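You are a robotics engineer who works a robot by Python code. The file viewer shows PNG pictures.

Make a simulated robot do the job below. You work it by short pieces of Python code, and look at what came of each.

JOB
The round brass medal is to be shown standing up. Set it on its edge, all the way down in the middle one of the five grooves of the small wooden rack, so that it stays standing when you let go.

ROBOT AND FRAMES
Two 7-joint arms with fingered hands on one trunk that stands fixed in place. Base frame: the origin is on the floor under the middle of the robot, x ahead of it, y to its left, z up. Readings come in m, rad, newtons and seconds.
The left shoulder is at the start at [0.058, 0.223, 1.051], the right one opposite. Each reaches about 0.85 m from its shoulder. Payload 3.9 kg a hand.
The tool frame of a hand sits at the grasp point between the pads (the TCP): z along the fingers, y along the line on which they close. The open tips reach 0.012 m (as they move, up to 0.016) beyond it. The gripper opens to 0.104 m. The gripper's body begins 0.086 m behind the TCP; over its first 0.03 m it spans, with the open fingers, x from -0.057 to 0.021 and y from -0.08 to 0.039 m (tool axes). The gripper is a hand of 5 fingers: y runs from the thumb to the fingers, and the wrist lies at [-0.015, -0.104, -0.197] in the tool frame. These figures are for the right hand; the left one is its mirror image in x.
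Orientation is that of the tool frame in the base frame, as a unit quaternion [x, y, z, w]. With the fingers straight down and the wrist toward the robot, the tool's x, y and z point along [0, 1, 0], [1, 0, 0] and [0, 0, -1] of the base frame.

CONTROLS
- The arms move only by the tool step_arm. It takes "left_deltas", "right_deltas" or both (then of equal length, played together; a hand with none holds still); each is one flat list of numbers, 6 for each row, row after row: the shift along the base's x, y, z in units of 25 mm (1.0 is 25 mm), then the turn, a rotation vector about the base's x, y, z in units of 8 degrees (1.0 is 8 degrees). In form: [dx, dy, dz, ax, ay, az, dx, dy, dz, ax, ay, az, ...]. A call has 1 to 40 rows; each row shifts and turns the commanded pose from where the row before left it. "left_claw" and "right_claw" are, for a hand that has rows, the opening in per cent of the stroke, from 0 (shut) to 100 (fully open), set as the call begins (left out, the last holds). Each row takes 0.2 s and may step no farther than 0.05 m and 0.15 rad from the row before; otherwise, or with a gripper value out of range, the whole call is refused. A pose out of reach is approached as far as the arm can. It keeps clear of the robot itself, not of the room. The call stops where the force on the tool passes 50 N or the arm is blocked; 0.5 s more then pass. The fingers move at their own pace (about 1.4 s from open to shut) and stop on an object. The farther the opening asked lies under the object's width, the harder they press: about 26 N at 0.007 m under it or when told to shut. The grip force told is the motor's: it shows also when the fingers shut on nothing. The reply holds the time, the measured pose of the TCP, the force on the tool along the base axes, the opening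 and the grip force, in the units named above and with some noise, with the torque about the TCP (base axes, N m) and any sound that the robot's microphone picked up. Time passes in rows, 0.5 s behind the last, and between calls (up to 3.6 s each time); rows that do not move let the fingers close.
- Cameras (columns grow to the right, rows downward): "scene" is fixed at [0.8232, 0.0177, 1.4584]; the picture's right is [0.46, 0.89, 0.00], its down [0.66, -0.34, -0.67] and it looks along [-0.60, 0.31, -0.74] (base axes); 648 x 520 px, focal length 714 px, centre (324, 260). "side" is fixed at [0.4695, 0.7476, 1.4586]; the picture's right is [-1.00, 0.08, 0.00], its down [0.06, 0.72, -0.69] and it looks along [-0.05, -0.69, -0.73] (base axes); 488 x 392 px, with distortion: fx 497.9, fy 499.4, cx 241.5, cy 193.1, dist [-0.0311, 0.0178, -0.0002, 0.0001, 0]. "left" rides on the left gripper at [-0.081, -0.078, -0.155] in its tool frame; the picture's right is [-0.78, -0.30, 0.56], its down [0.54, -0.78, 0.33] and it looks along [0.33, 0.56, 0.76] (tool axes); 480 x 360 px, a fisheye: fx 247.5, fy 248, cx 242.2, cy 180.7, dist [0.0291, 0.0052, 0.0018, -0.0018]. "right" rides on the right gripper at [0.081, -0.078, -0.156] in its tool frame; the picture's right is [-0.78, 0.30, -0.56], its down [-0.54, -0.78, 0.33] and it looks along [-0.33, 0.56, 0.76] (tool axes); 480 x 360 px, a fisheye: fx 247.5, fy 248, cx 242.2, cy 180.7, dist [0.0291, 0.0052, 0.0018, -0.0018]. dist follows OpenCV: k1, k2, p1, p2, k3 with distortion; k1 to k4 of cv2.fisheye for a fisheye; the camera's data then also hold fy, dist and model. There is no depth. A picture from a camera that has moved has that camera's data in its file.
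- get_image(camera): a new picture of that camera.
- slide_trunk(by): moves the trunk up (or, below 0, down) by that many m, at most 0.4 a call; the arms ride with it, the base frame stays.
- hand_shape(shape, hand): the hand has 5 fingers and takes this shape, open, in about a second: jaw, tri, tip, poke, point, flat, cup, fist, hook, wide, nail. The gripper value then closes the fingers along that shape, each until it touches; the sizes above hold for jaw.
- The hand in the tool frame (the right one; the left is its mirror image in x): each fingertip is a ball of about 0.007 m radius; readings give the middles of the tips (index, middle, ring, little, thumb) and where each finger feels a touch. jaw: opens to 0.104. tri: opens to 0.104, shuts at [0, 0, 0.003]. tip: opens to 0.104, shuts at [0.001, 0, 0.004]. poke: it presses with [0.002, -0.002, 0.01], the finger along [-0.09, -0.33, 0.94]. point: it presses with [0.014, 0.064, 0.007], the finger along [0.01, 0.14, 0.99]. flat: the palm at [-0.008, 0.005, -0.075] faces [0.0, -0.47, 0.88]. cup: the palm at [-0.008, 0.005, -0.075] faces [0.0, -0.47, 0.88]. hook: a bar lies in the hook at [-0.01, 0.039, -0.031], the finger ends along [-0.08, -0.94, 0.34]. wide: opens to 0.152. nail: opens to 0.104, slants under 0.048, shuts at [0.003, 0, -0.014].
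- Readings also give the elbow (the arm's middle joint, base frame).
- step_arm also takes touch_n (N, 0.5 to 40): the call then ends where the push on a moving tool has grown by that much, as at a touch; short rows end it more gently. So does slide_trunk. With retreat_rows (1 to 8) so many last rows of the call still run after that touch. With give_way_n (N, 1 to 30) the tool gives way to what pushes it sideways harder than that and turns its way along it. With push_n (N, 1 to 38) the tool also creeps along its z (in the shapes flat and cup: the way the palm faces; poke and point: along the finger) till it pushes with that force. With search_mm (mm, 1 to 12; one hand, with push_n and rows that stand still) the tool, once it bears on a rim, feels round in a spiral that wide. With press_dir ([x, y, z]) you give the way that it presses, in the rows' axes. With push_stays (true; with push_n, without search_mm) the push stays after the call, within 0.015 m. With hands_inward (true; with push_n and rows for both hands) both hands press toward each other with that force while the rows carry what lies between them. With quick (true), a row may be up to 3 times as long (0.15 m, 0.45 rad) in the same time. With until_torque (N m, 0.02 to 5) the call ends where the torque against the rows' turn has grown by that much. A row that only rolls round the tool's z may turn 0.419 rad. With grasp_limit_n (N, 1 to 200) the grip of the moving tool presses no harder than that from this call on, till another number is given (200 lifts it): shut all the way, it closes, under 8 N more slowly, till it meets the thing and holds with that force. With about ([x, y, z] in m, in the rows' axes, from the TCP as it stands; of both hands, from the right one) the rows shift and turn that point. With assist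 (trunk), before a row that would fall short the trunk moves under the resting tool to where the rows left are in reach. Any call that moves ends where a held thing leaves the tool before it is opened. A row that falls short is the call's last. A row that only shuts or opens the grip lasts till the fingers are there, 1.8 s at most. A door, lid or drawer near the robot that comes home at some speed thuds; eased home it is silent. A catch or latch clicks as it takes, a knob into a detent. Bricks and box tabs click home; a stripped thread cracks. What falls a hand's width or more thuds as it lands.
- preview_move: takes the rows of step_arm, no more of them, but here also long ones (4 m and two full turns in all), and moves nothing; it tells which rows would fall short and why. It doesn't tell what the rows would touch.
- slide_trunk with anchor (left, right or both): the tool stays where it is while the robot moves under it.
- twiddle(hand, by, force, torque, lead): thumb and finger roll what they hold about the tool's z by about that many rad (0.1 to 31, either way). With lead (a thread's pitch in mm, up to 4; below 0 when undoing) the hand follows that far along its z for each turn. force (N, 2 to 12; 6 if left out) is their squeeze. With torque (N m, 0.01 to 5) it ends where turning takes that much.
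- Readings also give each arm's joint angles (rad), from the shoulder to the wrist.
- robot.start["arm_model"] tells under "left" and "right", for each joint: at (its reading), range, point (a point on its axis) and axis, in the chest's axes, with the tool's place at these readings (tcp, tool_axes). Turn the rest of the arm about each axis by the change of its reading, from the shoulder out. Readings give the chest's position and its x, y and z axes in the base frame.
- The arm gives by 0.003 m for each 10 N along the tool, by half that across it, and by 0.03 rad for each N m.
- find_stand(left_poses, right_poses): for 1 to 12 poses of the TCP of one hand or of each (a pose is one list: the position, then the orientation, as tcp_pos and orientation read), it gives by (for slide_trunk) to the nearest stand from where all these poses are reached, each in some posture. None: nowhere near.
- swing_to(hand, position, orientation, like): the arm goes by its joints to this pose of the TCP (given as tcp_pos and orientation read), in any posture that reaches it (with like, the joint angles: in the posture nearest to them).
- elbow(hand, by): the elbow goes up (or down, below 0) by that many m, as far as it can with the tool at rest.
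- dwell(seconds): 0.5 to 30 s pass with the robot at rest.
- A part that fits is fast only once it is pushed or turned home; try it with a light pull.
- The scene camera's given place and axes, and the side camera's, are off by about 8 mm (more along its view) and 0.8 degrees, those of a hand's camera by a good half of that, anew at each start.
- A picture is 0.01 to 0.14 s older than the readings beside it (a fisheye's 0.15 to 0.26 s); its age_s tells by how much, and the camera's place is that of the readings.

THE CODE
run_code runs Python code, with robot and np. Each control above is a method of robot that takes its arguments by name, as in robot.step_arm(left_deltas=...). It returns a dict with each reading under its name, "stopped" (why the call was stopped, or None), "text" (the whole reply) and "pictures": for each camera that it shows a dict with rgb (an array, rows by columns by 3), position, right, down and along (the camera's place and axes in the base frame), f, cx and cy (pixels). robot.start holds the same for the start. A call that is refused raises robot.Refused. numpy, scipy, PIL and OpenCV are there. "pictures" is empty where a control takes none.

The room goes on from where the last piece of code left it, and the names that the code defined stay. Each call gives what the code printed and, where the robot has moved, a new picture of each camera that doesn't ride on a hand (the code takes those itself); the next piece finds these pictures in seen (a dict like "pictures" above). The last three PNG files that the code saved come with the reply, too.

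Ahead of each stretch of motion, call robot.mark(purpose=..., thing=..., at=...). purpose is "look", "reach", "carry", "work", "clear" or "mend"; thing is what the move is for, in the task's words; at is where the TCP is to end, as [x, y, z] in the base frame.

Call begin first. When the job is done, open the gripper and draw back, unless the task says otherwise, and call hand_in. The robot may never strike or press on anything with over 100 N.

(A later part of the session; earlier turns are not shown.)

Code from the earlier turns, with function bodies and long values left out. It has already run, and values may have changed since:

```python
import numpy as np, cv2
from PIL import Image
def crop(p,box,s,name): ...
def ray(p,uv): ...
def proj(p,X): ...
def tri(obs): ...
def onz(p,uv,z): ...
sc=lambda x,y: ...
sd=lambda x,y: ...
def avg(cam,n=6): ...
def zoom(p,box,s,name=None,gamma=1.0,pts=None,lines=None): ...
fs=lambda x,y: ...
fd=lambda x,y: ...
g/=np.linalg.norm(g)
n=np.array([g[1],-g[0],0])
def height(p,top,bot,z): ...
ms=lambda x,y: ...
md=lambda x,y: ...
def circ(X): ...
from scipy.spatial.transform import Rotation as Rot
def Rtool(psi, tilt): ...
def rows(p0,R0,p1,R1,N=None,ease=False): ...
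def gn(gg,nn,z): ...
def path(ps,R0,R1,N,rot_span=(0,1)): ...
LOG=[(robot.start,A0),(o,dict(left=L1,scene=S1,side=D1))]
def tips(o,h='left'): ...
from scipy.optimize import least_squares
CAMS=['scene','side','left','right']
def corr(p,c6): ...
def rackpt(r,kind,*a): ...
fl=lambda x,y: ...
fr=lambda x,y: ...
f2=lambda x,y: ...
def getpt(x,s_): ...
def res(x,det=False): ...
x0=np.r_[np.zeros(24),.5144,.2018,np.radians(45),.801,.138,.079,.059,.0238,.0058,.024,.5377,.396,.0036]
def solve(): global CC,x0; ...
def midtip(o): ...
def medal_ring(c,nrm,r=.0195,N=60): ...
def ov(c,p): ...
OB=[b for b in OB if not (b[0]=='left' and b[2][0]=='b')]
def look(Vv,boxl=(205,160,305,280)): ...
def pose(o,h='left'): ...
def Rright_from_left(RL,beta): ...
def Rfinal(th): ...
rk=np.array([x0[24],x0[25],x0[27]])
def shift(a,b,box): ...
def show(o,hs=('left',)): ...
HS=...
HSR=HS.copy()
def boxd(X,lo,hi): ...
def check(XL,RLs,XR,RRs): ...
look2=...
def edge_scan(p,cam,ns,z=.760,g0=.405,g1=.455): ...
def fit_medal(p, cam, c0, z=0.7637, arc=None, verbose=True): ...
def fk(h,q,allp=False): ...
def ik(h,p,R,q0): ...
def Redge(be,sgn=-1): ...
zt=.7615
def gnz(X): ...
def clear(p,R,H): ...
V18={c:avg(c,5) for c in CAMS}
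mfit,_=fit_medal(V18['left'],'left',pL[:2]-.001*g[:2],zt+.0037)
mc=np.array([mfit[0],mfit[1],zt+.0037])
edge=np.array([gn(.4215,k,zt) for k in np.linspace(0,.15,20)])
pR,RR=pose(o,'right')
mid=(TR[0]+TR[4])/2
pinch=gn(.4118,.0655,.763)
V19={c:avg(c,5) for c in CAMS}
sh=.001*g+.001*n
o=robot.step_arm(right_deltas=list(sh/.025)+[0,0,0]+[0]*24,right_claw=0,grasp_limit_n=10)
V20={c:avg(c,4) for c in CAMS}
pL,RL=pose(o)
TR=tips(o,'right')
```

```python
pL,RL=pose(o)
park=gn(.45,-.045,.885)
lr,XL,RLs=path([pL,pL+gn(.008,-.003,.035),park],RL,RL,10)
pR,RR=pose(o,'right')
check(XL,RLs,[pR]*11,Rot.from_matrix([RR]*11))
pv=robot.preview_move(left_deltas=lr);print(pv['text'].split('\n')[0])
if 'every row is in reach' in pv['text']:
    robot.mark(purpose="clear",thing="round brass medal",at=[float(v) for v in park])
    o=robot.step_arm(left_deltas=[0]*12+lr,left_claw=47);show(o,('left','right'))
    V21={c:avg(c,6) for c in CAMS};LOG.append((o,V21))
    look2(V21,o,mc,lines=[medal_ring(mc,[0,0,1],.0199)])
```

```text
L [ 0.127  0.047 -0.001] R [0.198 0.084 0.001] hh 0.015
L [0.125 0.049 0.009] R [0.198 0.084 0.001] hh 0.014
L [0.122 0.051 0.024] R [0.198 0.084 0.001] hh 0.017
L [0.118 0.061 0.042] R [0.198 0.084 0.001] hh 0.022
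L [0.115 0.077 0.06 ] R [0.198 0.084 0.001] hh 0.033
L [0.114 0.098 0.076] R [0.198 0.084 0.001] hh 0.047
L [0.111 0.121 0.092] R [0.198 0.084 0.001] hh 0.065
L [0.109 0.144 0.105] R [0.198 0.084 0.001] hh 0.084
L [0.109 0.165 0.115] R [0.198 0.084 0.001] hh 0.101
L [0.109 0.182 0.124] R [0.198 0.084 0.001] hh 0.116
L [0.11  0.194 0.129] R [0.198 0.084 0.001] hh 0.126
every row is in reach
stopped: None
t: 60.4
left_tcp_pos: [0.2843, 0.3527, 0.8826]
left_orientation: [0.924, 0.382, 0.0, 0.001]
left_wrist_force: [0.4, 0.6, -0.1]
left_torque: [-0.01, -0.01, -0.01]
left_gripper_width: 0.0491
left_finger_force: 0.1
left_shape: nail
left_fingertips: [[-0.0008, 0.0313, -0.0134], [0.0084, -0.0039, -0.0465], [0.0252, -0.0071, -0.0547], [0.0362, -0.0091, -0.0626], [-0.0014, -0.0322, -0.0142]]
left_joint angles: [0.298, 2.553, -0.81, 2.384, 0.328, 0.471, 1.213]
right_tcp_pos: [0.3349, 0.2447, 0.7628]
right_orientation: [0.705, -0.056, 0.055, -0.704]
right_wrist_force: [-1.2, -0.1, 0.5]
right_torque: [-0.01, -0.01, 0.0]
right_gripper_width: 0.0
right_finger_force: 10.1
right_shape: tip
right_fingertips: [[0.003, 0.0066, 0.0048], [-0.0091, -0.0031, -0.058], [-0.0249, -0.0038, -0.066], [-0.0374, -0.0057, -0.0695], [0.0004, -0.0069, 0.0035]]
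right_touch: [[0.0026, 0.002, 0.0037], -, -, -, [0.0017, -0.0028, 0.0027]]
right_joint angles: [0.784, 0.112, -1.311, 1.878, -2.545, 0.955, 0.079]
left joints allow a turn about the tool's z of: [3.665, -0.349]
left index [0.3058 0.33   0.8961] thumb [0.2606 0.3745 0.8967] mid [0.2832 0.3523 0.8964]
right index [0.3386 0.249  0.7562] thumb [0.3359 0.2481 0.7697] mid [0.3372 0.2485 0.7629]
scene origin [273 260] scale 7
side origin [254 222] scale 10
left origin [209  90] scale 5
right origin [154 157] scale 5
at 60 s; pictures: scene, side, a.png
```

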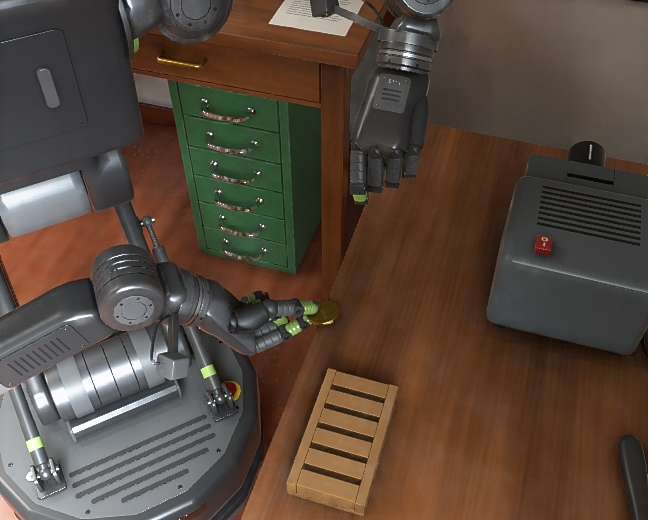

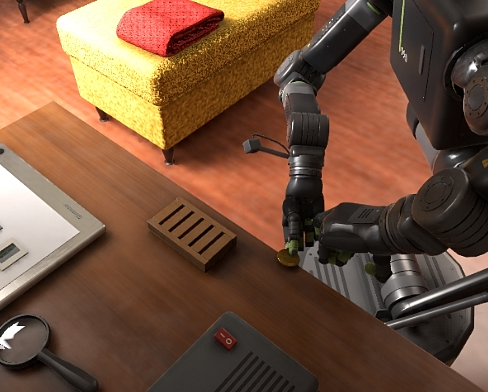

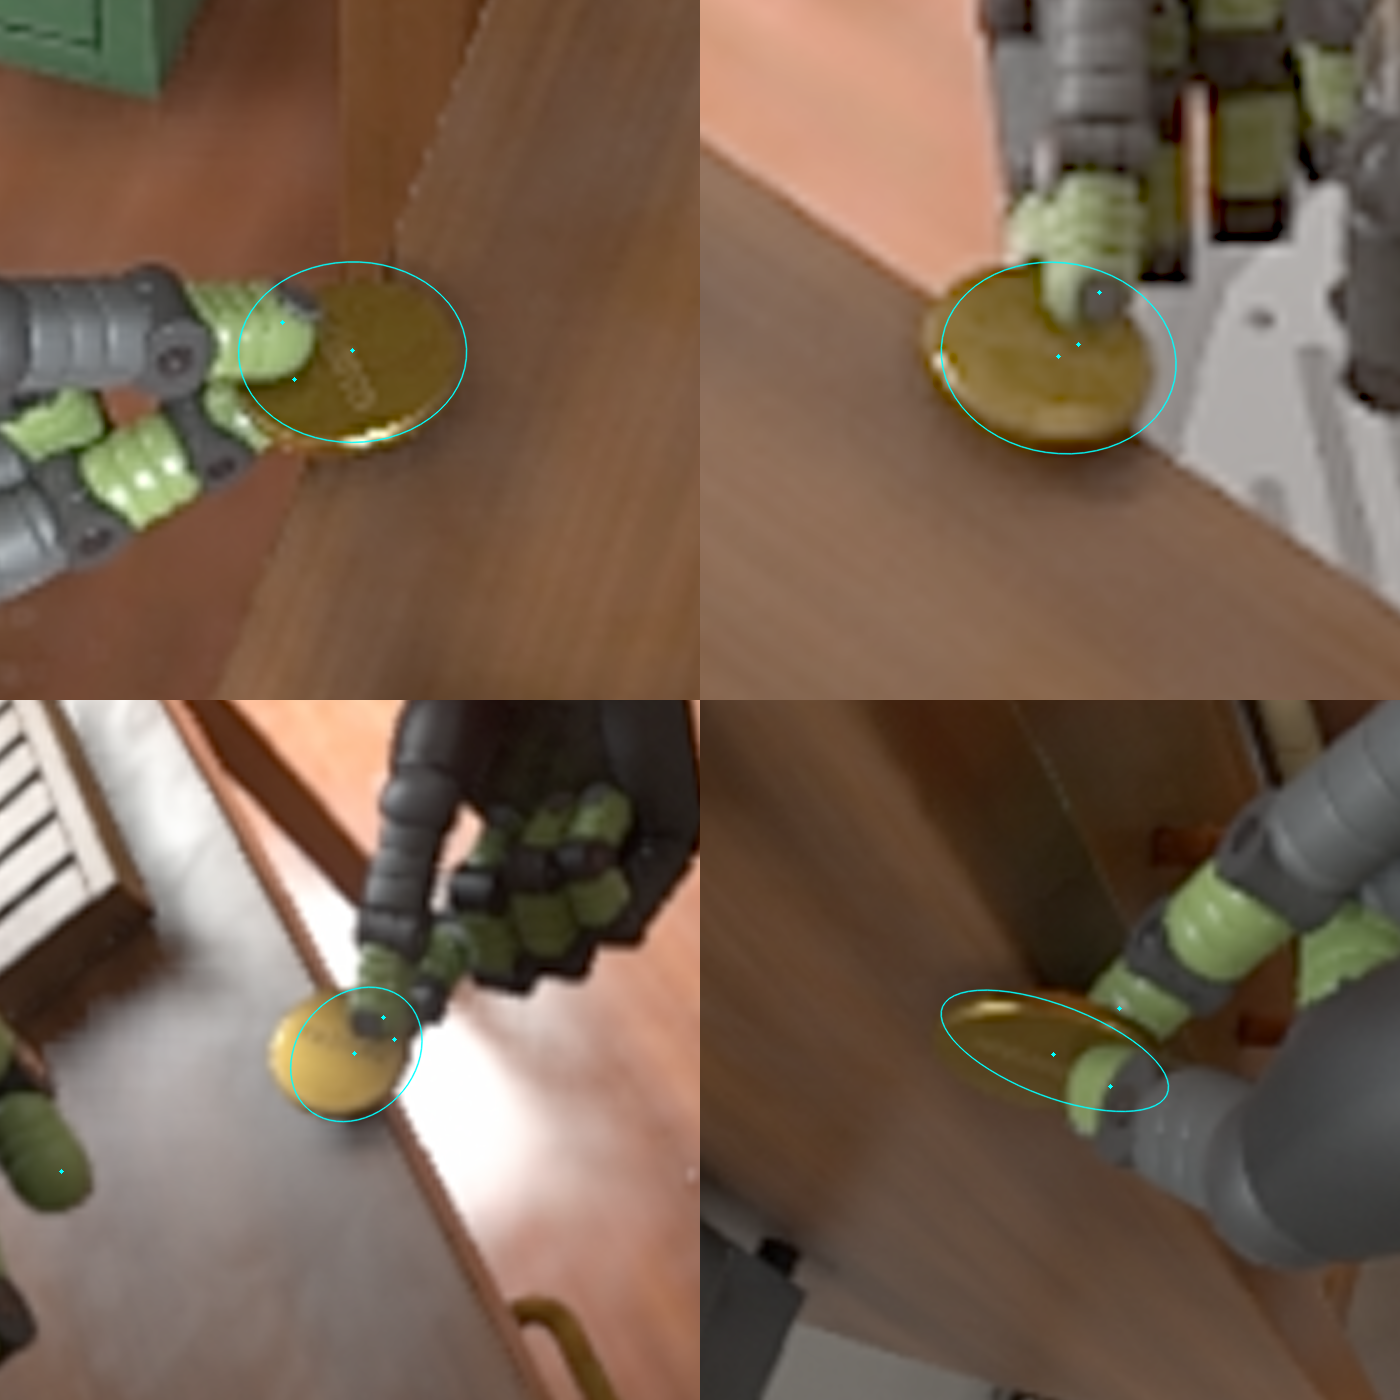

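```python
zoom(V21['right'],(190,200,260,255),16,'a.png',gamma=.5)
a=zoom(V21['scene'],(298,287,348,337),12,gamma=.6);b=zoom(V21['side'],(268,238,308,278),15,gamma=.5)
Image.fromarray(np.hstack([a,b])).save('b.png')
zoom(V21['left'],(255,138,300,183),18,'c.png',gamma=.7)
```

```text
at 60 s; pictures: a.png, b.png, c.png
```

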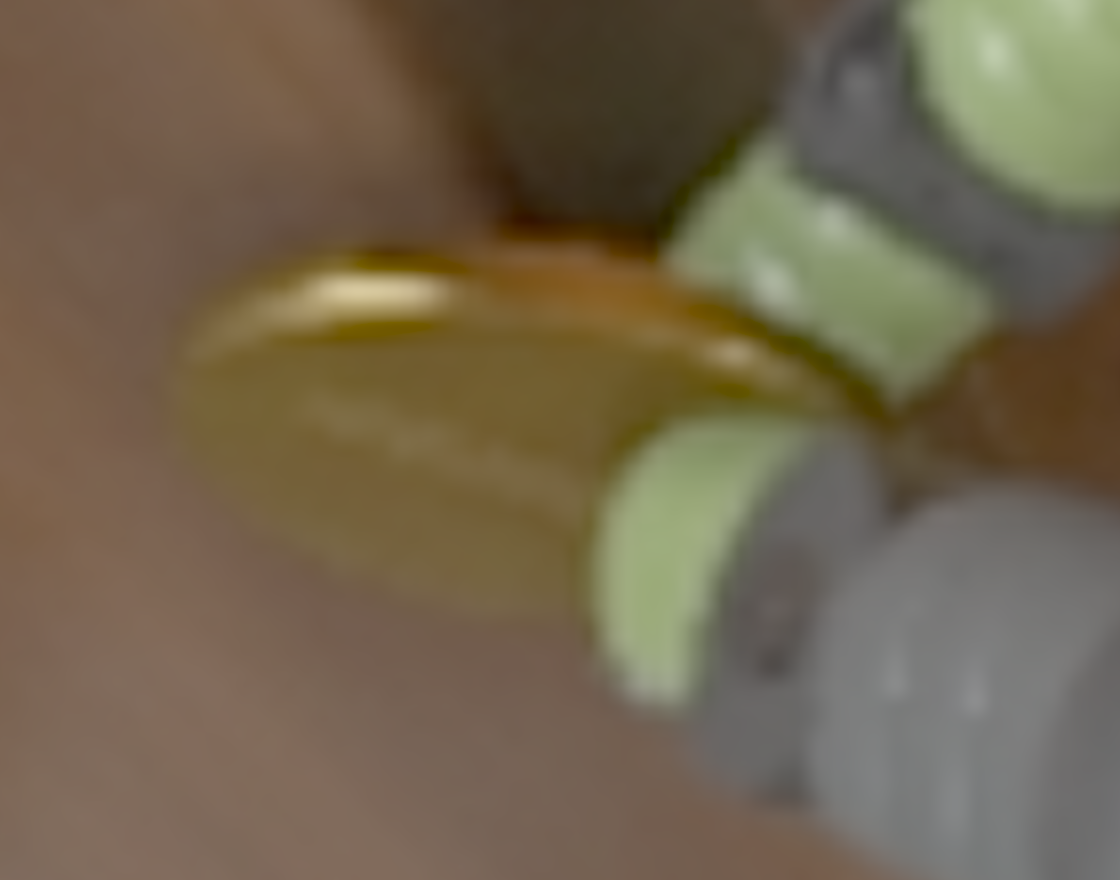

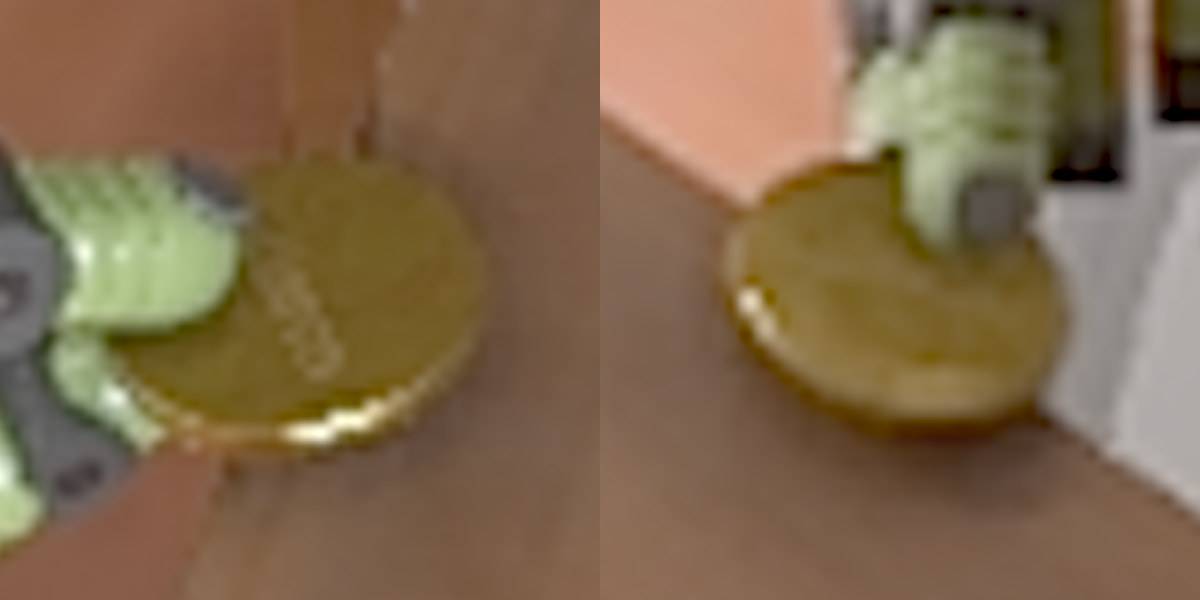

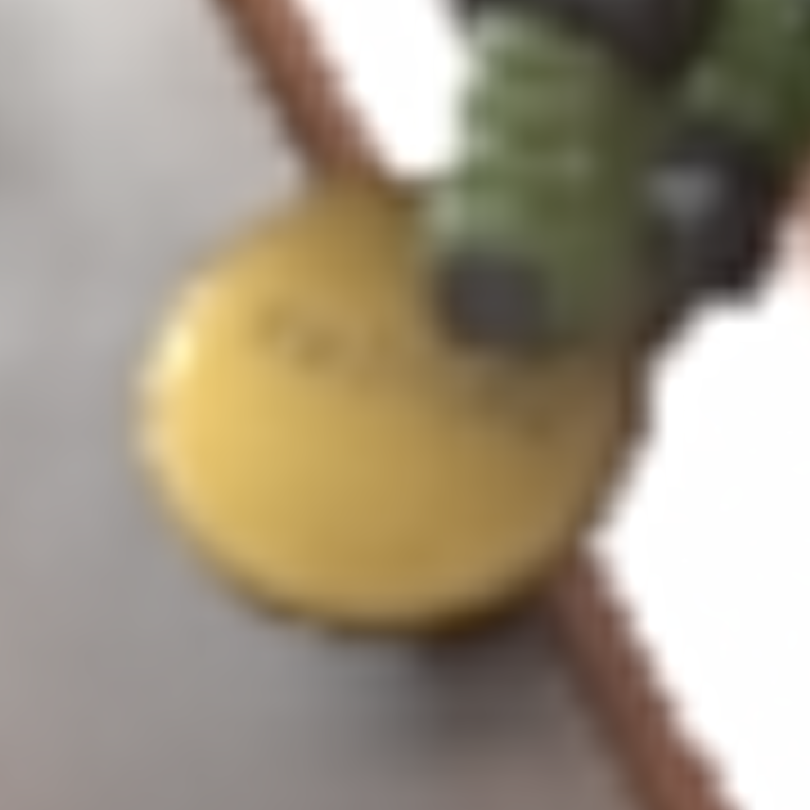

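```python
from scipy.spatial import ConvexHull
def sil(q,c,nr,R=.0199,t=.0035):
    P_=np.r_[medal_ring(c+nr*t*.3,nr,R,120),medal_ring(c-nr*t*.3,nr,R,120),medal_ring(c+nr*t*.5,nr,R-.0007,120),medal_ring(c-nr*t*.5,nr,R-.0007,120)]
    u=proj(q,P_);h=ConvexHull(u);return u[np.r_[h.vertices,h.vertices[0]]],h.equations
def fit_pose(views,c0,n0,sig_off=1.0):
    n0=np.array(n0,float);n0/=np.linalg.norm(n0);a=np.cross(n0,[.3,.5,.1]);a/=np.linalg.norm(a);b=np.cross(n0,a)
    def un(v): nr=n0+v[3]*a+v[4]*b;return c0+v[:3],nr/np.linalg.norm(nr)
    def f(v):
        c,nr=un(v);out=[]
        for i,(q,pts) in enumerate(views):
            eq=sil(q,c,nr)[1];u=np.array(pts)+v[5+2*i:7+2*i]
            out+=list((u@eq[:,:2].T+eq[:,2]).max(1)/.35)
        return np.r_[out,v[5:]/sig_off]
    s=least_squares(f,np.zeros(5+2*len(views)),x_scale=np.r_[[.001]*3,.02,.02,[1]*(2*len(views))],diff_step=None,loss='soft_l1')
    sd_=np.sqrt(np.diag(np.linalg.inv(s.jac.T@s.jac)));print('rms',np.sqrt(np.mean(s.fun**2)),'offs',s.x[5:],'sd',sd_[:3],np.degrees(sd_[3:5]))
    return un(s.x)
Z=lambda pts,ox,oy,s:[(ox+x/s,oy+y/s) for x,y in pts]
views=[(corr(V21['right'],CC['right']),Z([(172,375),(195,315),(270,265),(380,238),(520,232),(640,252),(740,305),(830,362),(880,408),(200,465),(280,545),(380,592),(480,618),(570,625)],190,200,16)),
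(corr(V21['scene'],CC['scene']),Z([(250,168),(330,153),(410,170),(465,215),(488,280),(470,345),(420,405),(340,445),(250,453),(165,430),(110,365)],298,287,12)),
(corr(V21['side'],CC['side']),Z([(260,163),(190,178),(140,222),(123,270),(150,345),(215,405),(300,437),(380,432),(440,395),(468,320),(450,255)],268,238,15)),
(corr(V21['left'],CC['left']),Z([(310,195),(220,245),(160,320),(135,410),(165,510),(250,600),(380,642),(480,625),(560,560),(620,450)],255,138,18))]
cM,nM=fit_pose(views,mc,[-.1,-.1,1])
pR,RR=pose(o,'right');cT=RR.T@(cM-pR);nT=-RR.T@nM
print('centre',gnz(cM),'normal',gnz(nM),'tool: centre',cT,'normal',nT,'tilt',np.degrees(np.arccos(nT[1])))
fT=np.array(o['right_fingertips']);d=fT[0]-fT[4];print('tip line',d/np.linalg.norm(d),'rho',np.linalg.norm(cT-(fT[0]+fT[4])/2))
zoom(V21['right'],(190,200,260,255),16,'a.png',gamma=.5,lines=[sil(views[0][0],cM,nM)[0]])
```

```text
rms 1.1288792907581262 offs [-0.7177 -1.7935  1.0351 -0.8715  1.0477 -0.251   2.53    0.2353] sd [0.001  0.0011 0.0014] [0.6886 0.8364]
centre [0.4255 0.0666 0.7648] normal [-0.1724 -0.0426  0.9841] tool: centre [ 0.0084 -0.002   0.014 ] normal [0.1359 0.9838 0.1173] tilt 10.34258633619712
tip line [0.1883 0.9776 0.0941] rho 0.012045224251967196
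at 60 s; pictures: a.png
```

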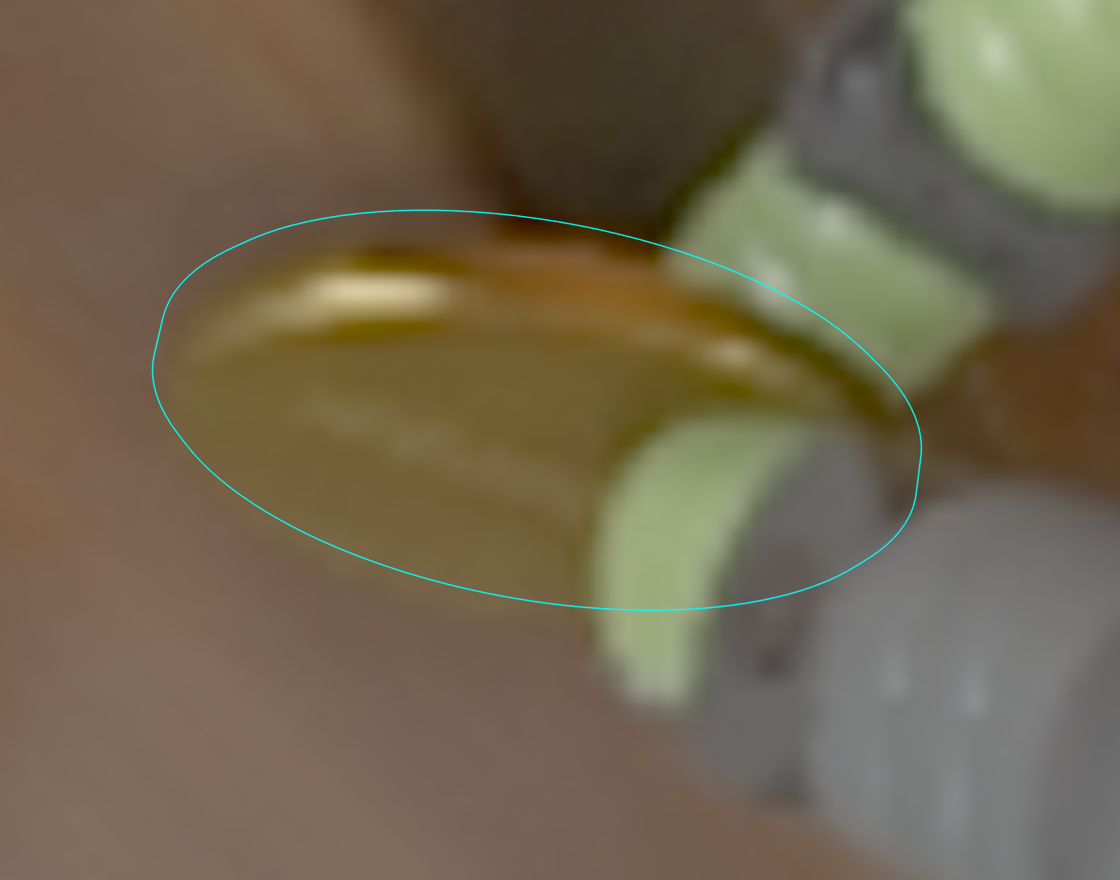

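```python
yaw=x0[26];G=np.array([np.cos(yaw),np.sin(yaw),0]);N=np.array([G[1],-G[0],0]);UP=np.array([0,0,1.])
def Rplace(nT,th=30):
    d=np.array([np.sin(np.radians(th)),0,np.cos(np.radians(th))]);d-=nT*(d@nT);d/=np.linalg.norm(d)
    A=np.stack([nT,d,np.cross(nT,d)],1);B=np.stack([-N,-UP,np.cross(-N,-UP)],1);return B@A.T
RF=Rplace(nT)
hov=rk+[0,0,.0199+.011]-RF@cT
HM=np.r_[HSR,[list(cT)+[.02]]];HM[0,:3]=[.003,.007,.004];HM[1,:3]=[0,-.007,.003];HM[2,:3]=[0,-.024,-.015];HM[5,:3]=[.005,.017,-.010]
rr,XR,RRs=path([pR,pR+gn(-.003,.003,.035),gn(.44,.14,.85),hov],RR,RF,22,(.12,.95))
pL,RL=pose(o)
for b,B in zip(XR,RRs.as_matrix()):
    Y,d=clear(b,B,HM);X,_=clear(pL,RL,HS);_,d2=clear(b,B,HM[:-1])
    print(gnz(b),np.round(d,3),np.round(d2,3),'hh %.3f'%(np.linalg.norm(X[:,None]-Y[None],axis=2)-HS[:,3][:,None]-HM[:,3][None]).min())
mx=np.linalg.norm(np.array(rr).reshape(-1,6)[:,3:],axis=1).max()*np.radians(8);print(mx)
pv=robot.preview_move(right_deltas=rr+rows(hov,RF,hov-[0,0,.032],RF,1));print(pv['text'])
print('clearance when seated',clear(hov-[0,0,.031],RF,HM[2:-1])[1])
```

```text
[0.4092 0.0678 0.7628] [ 0.174  0.075 -0.016] [ 0.196  0.084 -0.002] hh 0.130
[0.4084 0.0678 0.7681] [ 0.175  0.075 -0.011] [ 0.197  0.085 -0.001] hh 0.125
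[0.4075 0.0678 0.7749] [ 0.176  0.076 -0.004] [0.198 0.085 0.002] hh 0.120
[0.4067 0.0682 0.7831] [0.177 0.076 0.004] [0.199 0.086 0.009] hh 0.114
[0.4061 0.0695 0.7922] [0.177 0.075 0.013] [0.2   0.086 0.016] hh 0.107
[0.4065 0.0723 0.8019] [0.178 0.072 0.022] [0.201 0.087 0.023] hh 0.102
[0.408  0.0772 0.8115] [0.178 0.068 0.03 ] [0.201 0.084 0.031] hh 0.099
[0.4109 0.0844 0.8208] [0.178 0.063 0.038] [0.2   0.08  0.039] hh 0.098
[0.4152 0.0936 0.8294] [0.178 0.056 0.044] [0.198 0.074 0.047] hh 0.101
[0.4206 0.1046 0.8368] [0.178 0.05  0.05 ] [0.197 0.068 0.054] hh 0.096
[0.427  0.1168 0.843 ] [0.179 0.043 0.054] [0.197 0.062 0.06 ] hh 0.090
[0.4341 0.1297 0.8476] [0.181 0.038 0.057] [0.198 0.057 0.066] hh 0.085
[0.4414 0.1424 0.8504] [0.184 0.035 0.058] [0.198 0.053 0.072] hh 0.087
[0.4487 0.1546 0.8515] [0.187 0.034 0.058] [0.199 0.051 0.074] hh 0.094
[0.456  0.1661 0.8512] [0.19  0.032 0.056] [0.196 0.05  0.074] hh 0.105
[0.463  0.1768 0.8497] [0.192 0.03  0.054] [0.192 0.049 0.073] hh 0.120
[0.4696 0.1868 0.8474] [0.191 0.027 0.051] [0.191 0.048 0.072] hh 0.132
[0.4759 0.196  0.8447] [0.191 0.024 0.048] [0.191 0.046 0.07 ] hh 0.142
[0.4816 0.2043 0.8418] [0.194 0.02  0.044] [0.194 0.043 0.067] hh 0.150
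[0.4868 0.2116 0.8389] [0.196 0.018 0.042] [0.196 0.041 0.065] hh 0.158
[0.4913 0.2179 0.8363] [0.199 0.015 0.039] [0.199 0.039 0.063] hh 0.165
[0.495  0.2231 0.8341] [0.202 0.013 0.037] [0.202 0.036 0.06 ] hh 0.171
[0.4978 0.2271 0.8325] [0.203 0.011 0.035] [0.203 0.035 0.059] hh 0.175
0.16244802625347396
every row is in reach
right fingertips at the last pose, as now bent (base frame): [[0.506, 0.202, 0.795], [0.504, 0.174, 0.854], [0.513, 0.178, 0.868], [0.522, 0.181, 0.877], [0.516, 0.192, 0.796]]
clearance when seated [np.float64(0.20330600361923853), np.float64(0.013276419142863826), np.float64(0.03727641914286385)]
at 60 s; pictures: scene, side
```

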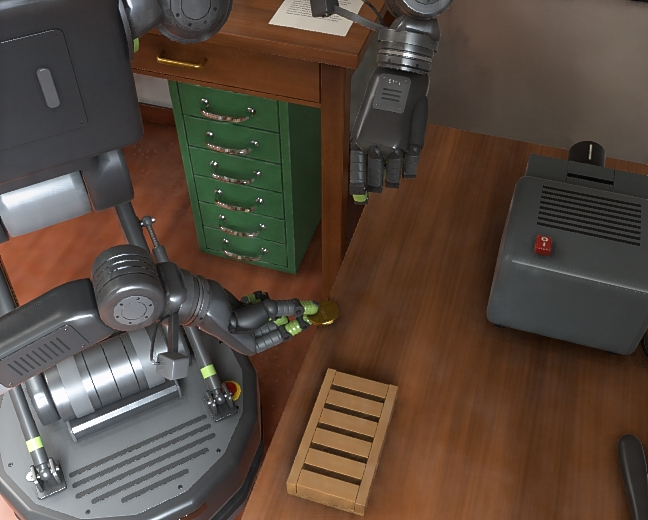

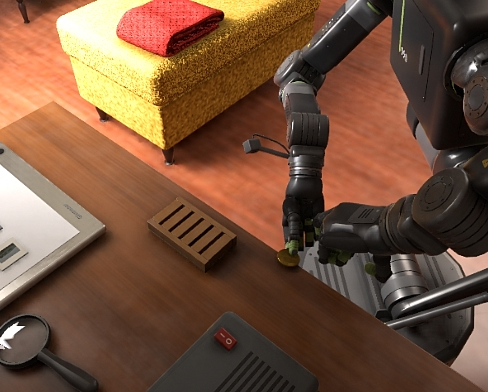

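```python
rr,XR,RRs=path([pR,pR+gn(-.003,.003,.035),gn(.44,.14,.85),hov],RR,RF,25,(.11,.96))
mx=np.linalg.norm(np.array(rr).reshape(-1,6)[:,3:],axis=1).max()*np.radians(8);print(mx)
pv=robot.preview_move(right_deltas=rr);print(pv['text'].split('\n')[0])
def rack_lines(r):
    L=[np.array([rackpt(r,'g',i,a,b) for a,b in [(-1,-1),(1,-1),(1,1),(-1,1),(-1,-1)]]) for i in range(-2,3)]
    return L
if 'every row is in reach' in pv['text'] and mx<.15:
    robot.mark(purpose="carry",thing="round brass medal",at=[float(v) for v in hov-[0,0,.031]])
    o=robot.step_arm(right_deltas=rr+[0]*6);show(o,('right',))
    pR,RR=pose(o,'right');print('hov',hov,'rot err',np.degrees(Rot.from_matrix(RR@RF.T).as_rotvec()))
    V22={c:avg(c,8) for c in CAMS};LOG.append((o,V22))
    look2(V22,o,pR+RR@cT,lines=[medal_ring(pR+RR@cT,RR@nT,.0199)]+rack_lines(x0[24:34])[2:3])
    zoom(V22['right'],(0,0,480,360),2,'b.png',gamma=.7)
```

```text
0.13980572743411965
every row is in reach
stopped: None
t: 66.2
right_tcp_pos: [0.5111, 0.197, 0.8307]
right_orientation: [-0.326, 0.907, 0.164, 0.209]
right_wrist_force: [0.5, 0.4, -2.3]
right_torque: [-0.01, 0.0, -0.04]
right_gripper_width: 0.0
right_finger_force: 9.2
right_shape: tip
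right_fingertips: [[0.003, 0.0066, 0.0048], [-0.0091, -0.0031, -0.058], [-0.0249, -0.0038, -0.066], [-0.0374, -0.0057, -0.0695], [0.002, -0.0075, 0.0026]]
right_touch: [[0.003, 0.0024, 0.0039], -, -, -, [0.0035, -0.0015, 0.0027]]
right_joint angles: [1.312, -0.024, -1.066, 1.15, -1.491, 1.159, 1.627]
right joints allow a turn about the tool's z of: [1.222, -4.363]
right index [0.5059 0.2024 0.8262] thumb [0.5154 0.1916 0.8263] mid [0.5107 0.197  0.8262]
hov [0.5106 0.1965 0.8325] rot err [-0.2696 -0.3892  0.4052]
scene origin [296 368] scale 7
side origin [154 182] scale 10
left origin [124  35] scale 5
right origin [151 153] scale 5
at 66 s; pictures: scene, side, a.png, b.png
```

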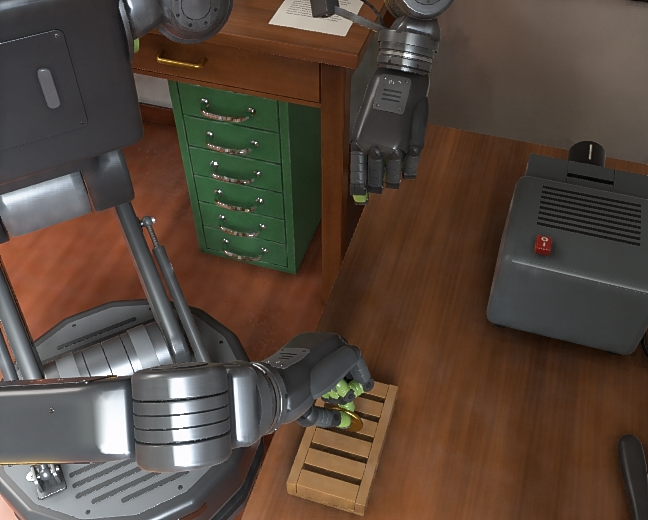

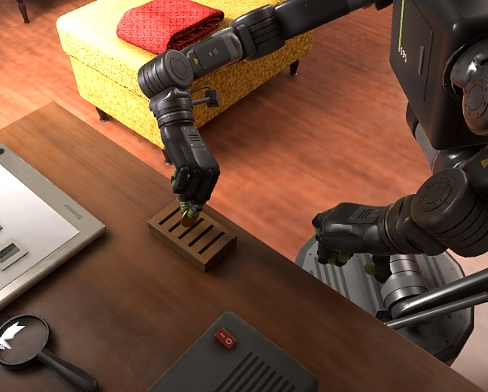

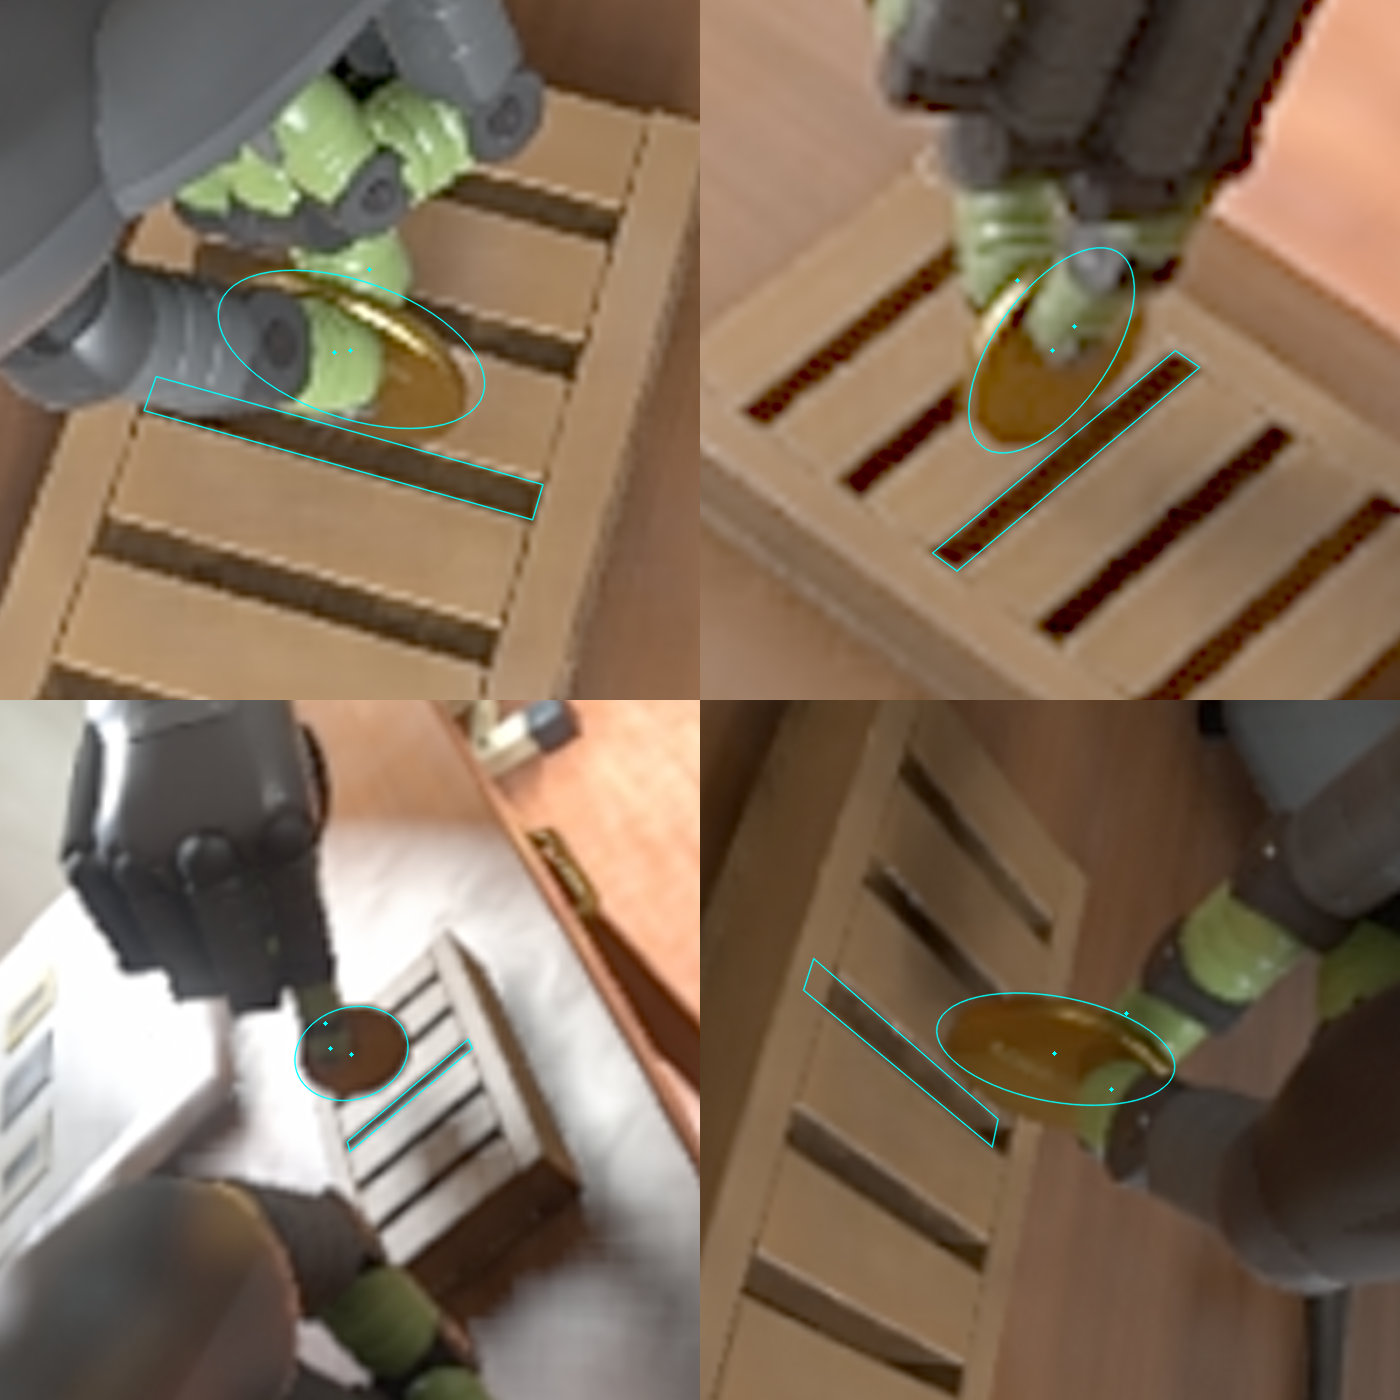

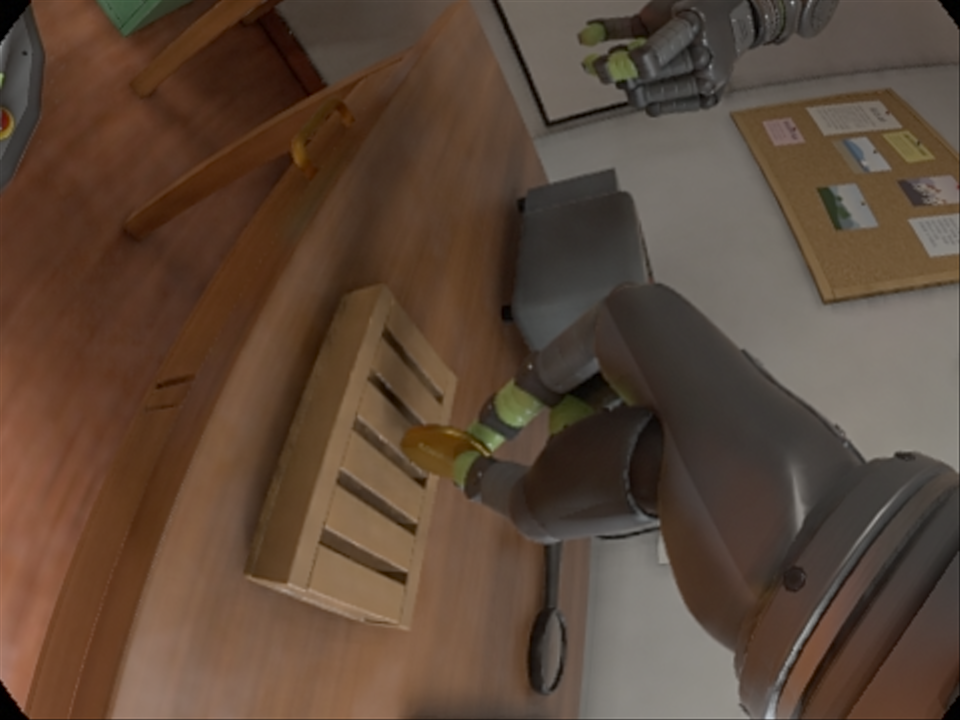

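```python
zoom(V22['right'],(195,200,255,250),18,'a.png',gamma=.5)
a=zoom(V22['scene'],(322,398,372,448),14,gamma=.7);b=zoom(V22['side'],(172,198,207,233),20,gamma=.6)
Image.fromarray(np.hstack([a,b])).save('b.png')
zoom(V22['right'],(115,135,240,320),7,'c.png',gamma=.55)
```

```text
at 66 s; pictures: a.png, b.png, c.png
```

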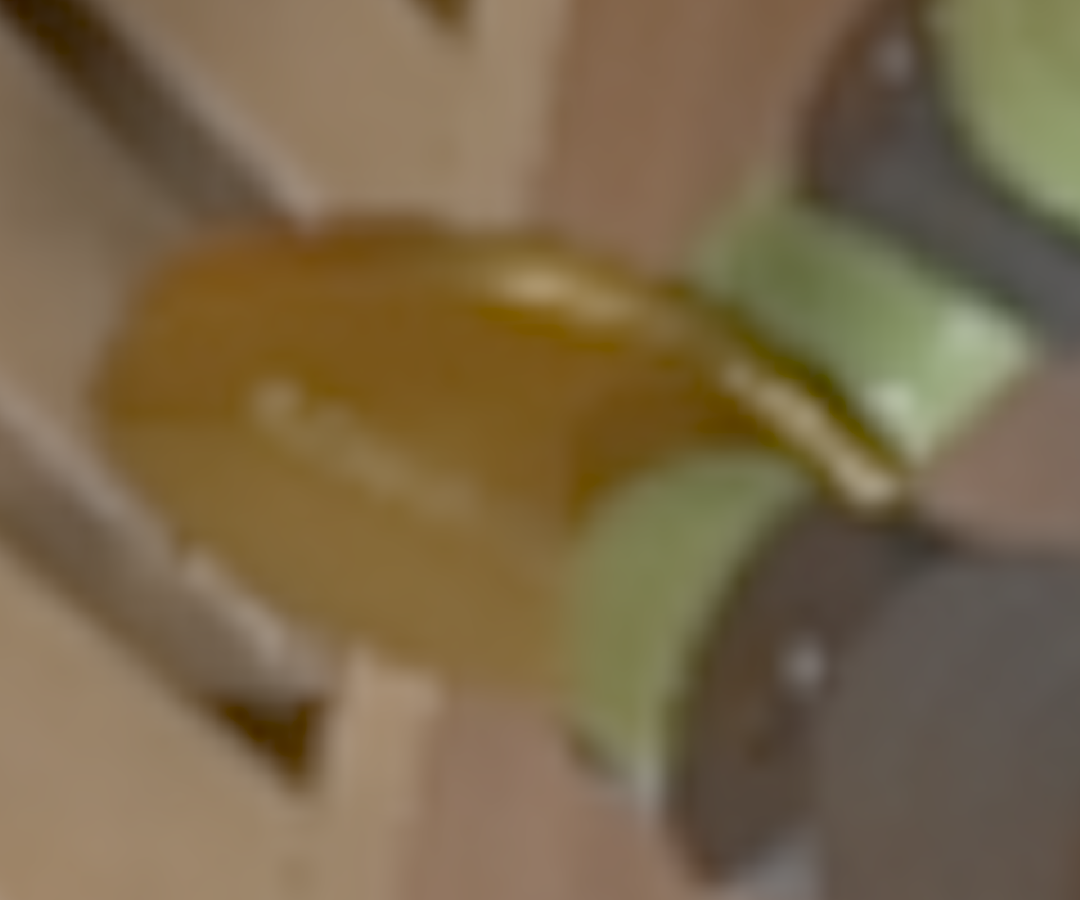

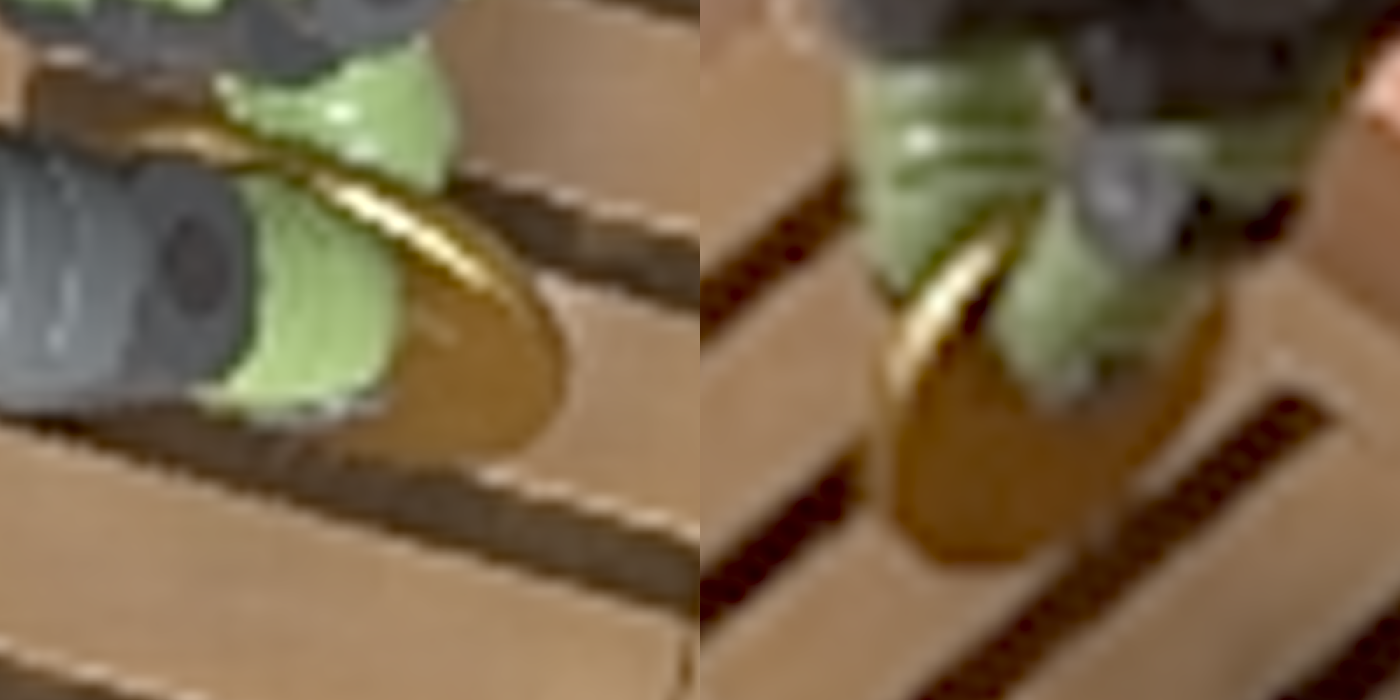

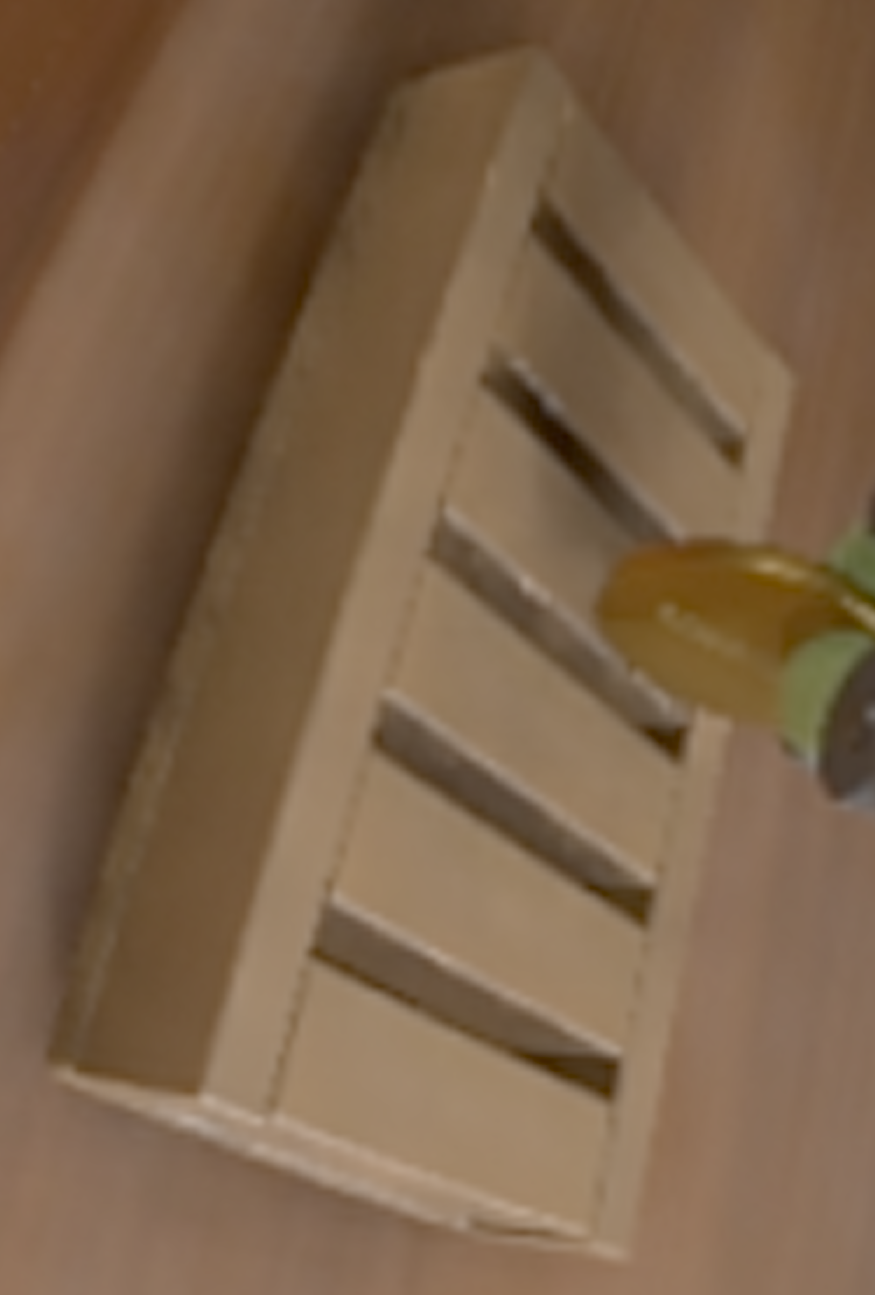

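```python
RK=x0[24:34].copy()
def reg(p,cam,obs,sp=.003,sr=.01):
    q0=corr(p,CC[cam]);X=np.array([rackpt(RK,*s_) for s_,_ in obs]);U=np.array([u for _,u in obs])
    f=lambda v:np.r_[((proj(corr(q0,v),X)-U)/.5).ravel(),v[:3]/sp,v[3:]/sr]
    s=least_squares(f,np.zeros(6),x_scale=.001,loss='soft_l1');print(cam,'corr',s.x,'rms px',np.sqrt(np.mean((s.fun[:-6]*.5)**2)));return corr(q0,s.x)
zc=lambda x,y:(115+x/7,135+y/7)
obsR=[(('g',-2,-1,-1),zc(543,195)),(('g',-2,-1,1),zc(531,227)),(('g',-2,1,-1),zc(746,436)),(('g',-2,1,1),zc(739,470)),
(('g',-1,-1,-1),zc(499,342)),(('g',-1,-1,1),zc(481,381)),
(('g',0,-1,-1),zc(446,507)),(('g',0,-1,1),zc(429,552)),(('g',0,1,-1),zc(690,717)),(('g',0,1,1),zc(681,764)),
(('g',1,-1,-1),zc(388,692)),(('g',1,-1,1),zc(372,741)),(('g',1,1,-1),zc(657,884)),(('g',1,1,1),zc(646,930)),
(('g',2,-1,-1),zc(329,896)),(('g',2,-1,1),zc(310,950)),(('g',2,1,-1),zc(622,1054)),(('g',2,1,1),zc(612,1103)),
(('c',-1,-1),zc(536,45)),(('c',1,-1),zc(797,376)),(('c',1,1),zc(631,1258)),(('c',-1,1),zc(203,1097)),(('b',-1,1),zc(48,1075))]
qR=reg(V22['right'],'right',obsR)
qS=reg(V22['scene'],'scene',[(b[2],b[3]) for b in OB if b[0]=='scene' and b[2][0] in 'gc'],.001,.003)
qD=reg(V22['side'],'side',[(b[2],b[3]) for b in OB if b[0]=='side' and b[2][0] in 'gc'],.001,.003)
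views=[(qR,Z([(88,400),(112,325),(165,262),(260,222),(380,210),(520,228),(640,272),(750,330),(840,395),(905,480),(120,475),(190,548),(280,615),(370,660),(460,690),(550,703)],195,200,18)),
(qS,Z([(170,108),(240,120),(330,150),(420,190),(495,245),(550,310),(570,375),(550,425),(490,460),(410,467),(335,455)],322,398,14)),
(qD,Z([(300,215),(225,275),(183,350),(173,430),(185,510),(230,560),(295,566),(370,535),(450,460),(510,370),(528,300)],172,198,20))]
pR,RR=pose(o,'right')
cM,nM=fit_pose(views,pR+RR@cT,RR@nT,.4)
def rel(c,nr):
    nr=nr*np.sign(nr@N);return 'along groove %.4f, across %.4f, bottom over top %.4f | yaw %.1f lean %.1f deg'%((c-rk)@G,(c-rk)@N,c[2]-.0199-rk[2],np.degrees(np.arcsin(nr@G)),np.degrees(np.arcsin(nr[2])))
print(rel(cM,nM));cT2=RR.T@(cM-pR);nT2=RR.T@nM;print(cT2,nT2,'before',cT,nT)
for k in range(3):
    c_,n_=fit_pose([views[k]],cM,nM,.05);print('  alone',k,rel(c_,n_))
ov_=lambda q:[sil(q,cM,nM)[0]]+[proj(q,L) for L in rack_lines(RK)]
zoom(V22['right'],(170,190,255,255),13,'a.png',gamma=.5,lines=ov_(qR))
a=zoom(V22['scene'],(322,398,372,448),14,gamma=.7,lines=ov_(qS));b=zoom(V22['side'],(172,198,207,233),20,gamma=.6,lines=ov_(qD))
Image.fromarray(np.hstack([a,b])).save('b.png')
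```

```text
right corr [-0.0044 -0.003  -0.0038 -0.0015  0.0079 -0.0016] rms px 0.3929251597271302
scene corr [-0.0001 -0.      0.0003 -0.0002  0.0001 -0.    ] rms px 0.21771107024032718
side corr [-0.0001  0.0001 -0.      0.      0.0001  0.0005] rms px 0.2830190019249394
rms 0.8151177906098025 offs [ 0.0673 -0.2332 -0.0197  0.3116 -0.1196  0.295 ] sd [0.0003 0.0004 0.0005] [0.482  0.5805]
along groove -0.0012, across 0.0016, bottom over top 0.0083 | yaw -4.8 lean -2.3 deg
[ 0.0104 -0.0037  0.0136] [0.0332 0.9921 0.1209] before [ 0.0084 -0.002   0.014 ] [0.1359 0.9838 0.1173]
rms 0.44244518418779544 offs [-0. -0.] sd [0.0006 0.0026 0.0016] [1.0085 0.6874]
  alone 0 along groove 0.0027, across -0.0005, bottom over top 0.0054 | yaw -6.0 lean -2.2 deg
rms 0.14845245745484234 offs [ 0. -0.] sd [0.0334 0.022  0.0719] [3.5823 1.6093]
  alone 1 along groove 0.0037, across 0.0263, bottom over top 0.0540 | yaw -3.0 lean -3.4 deg
rms 0.5259604103427552 offs [-0.  0.] sd [0.0026 0.0285 0.0338] [2.5273 3.287 ]
  alone 2 along groove -0.0192, across 0.0224, bottom over top -0.0231 | yaw -4.8 lean -4.9 deg
at 66 s; pictures: a.png, b.png
```

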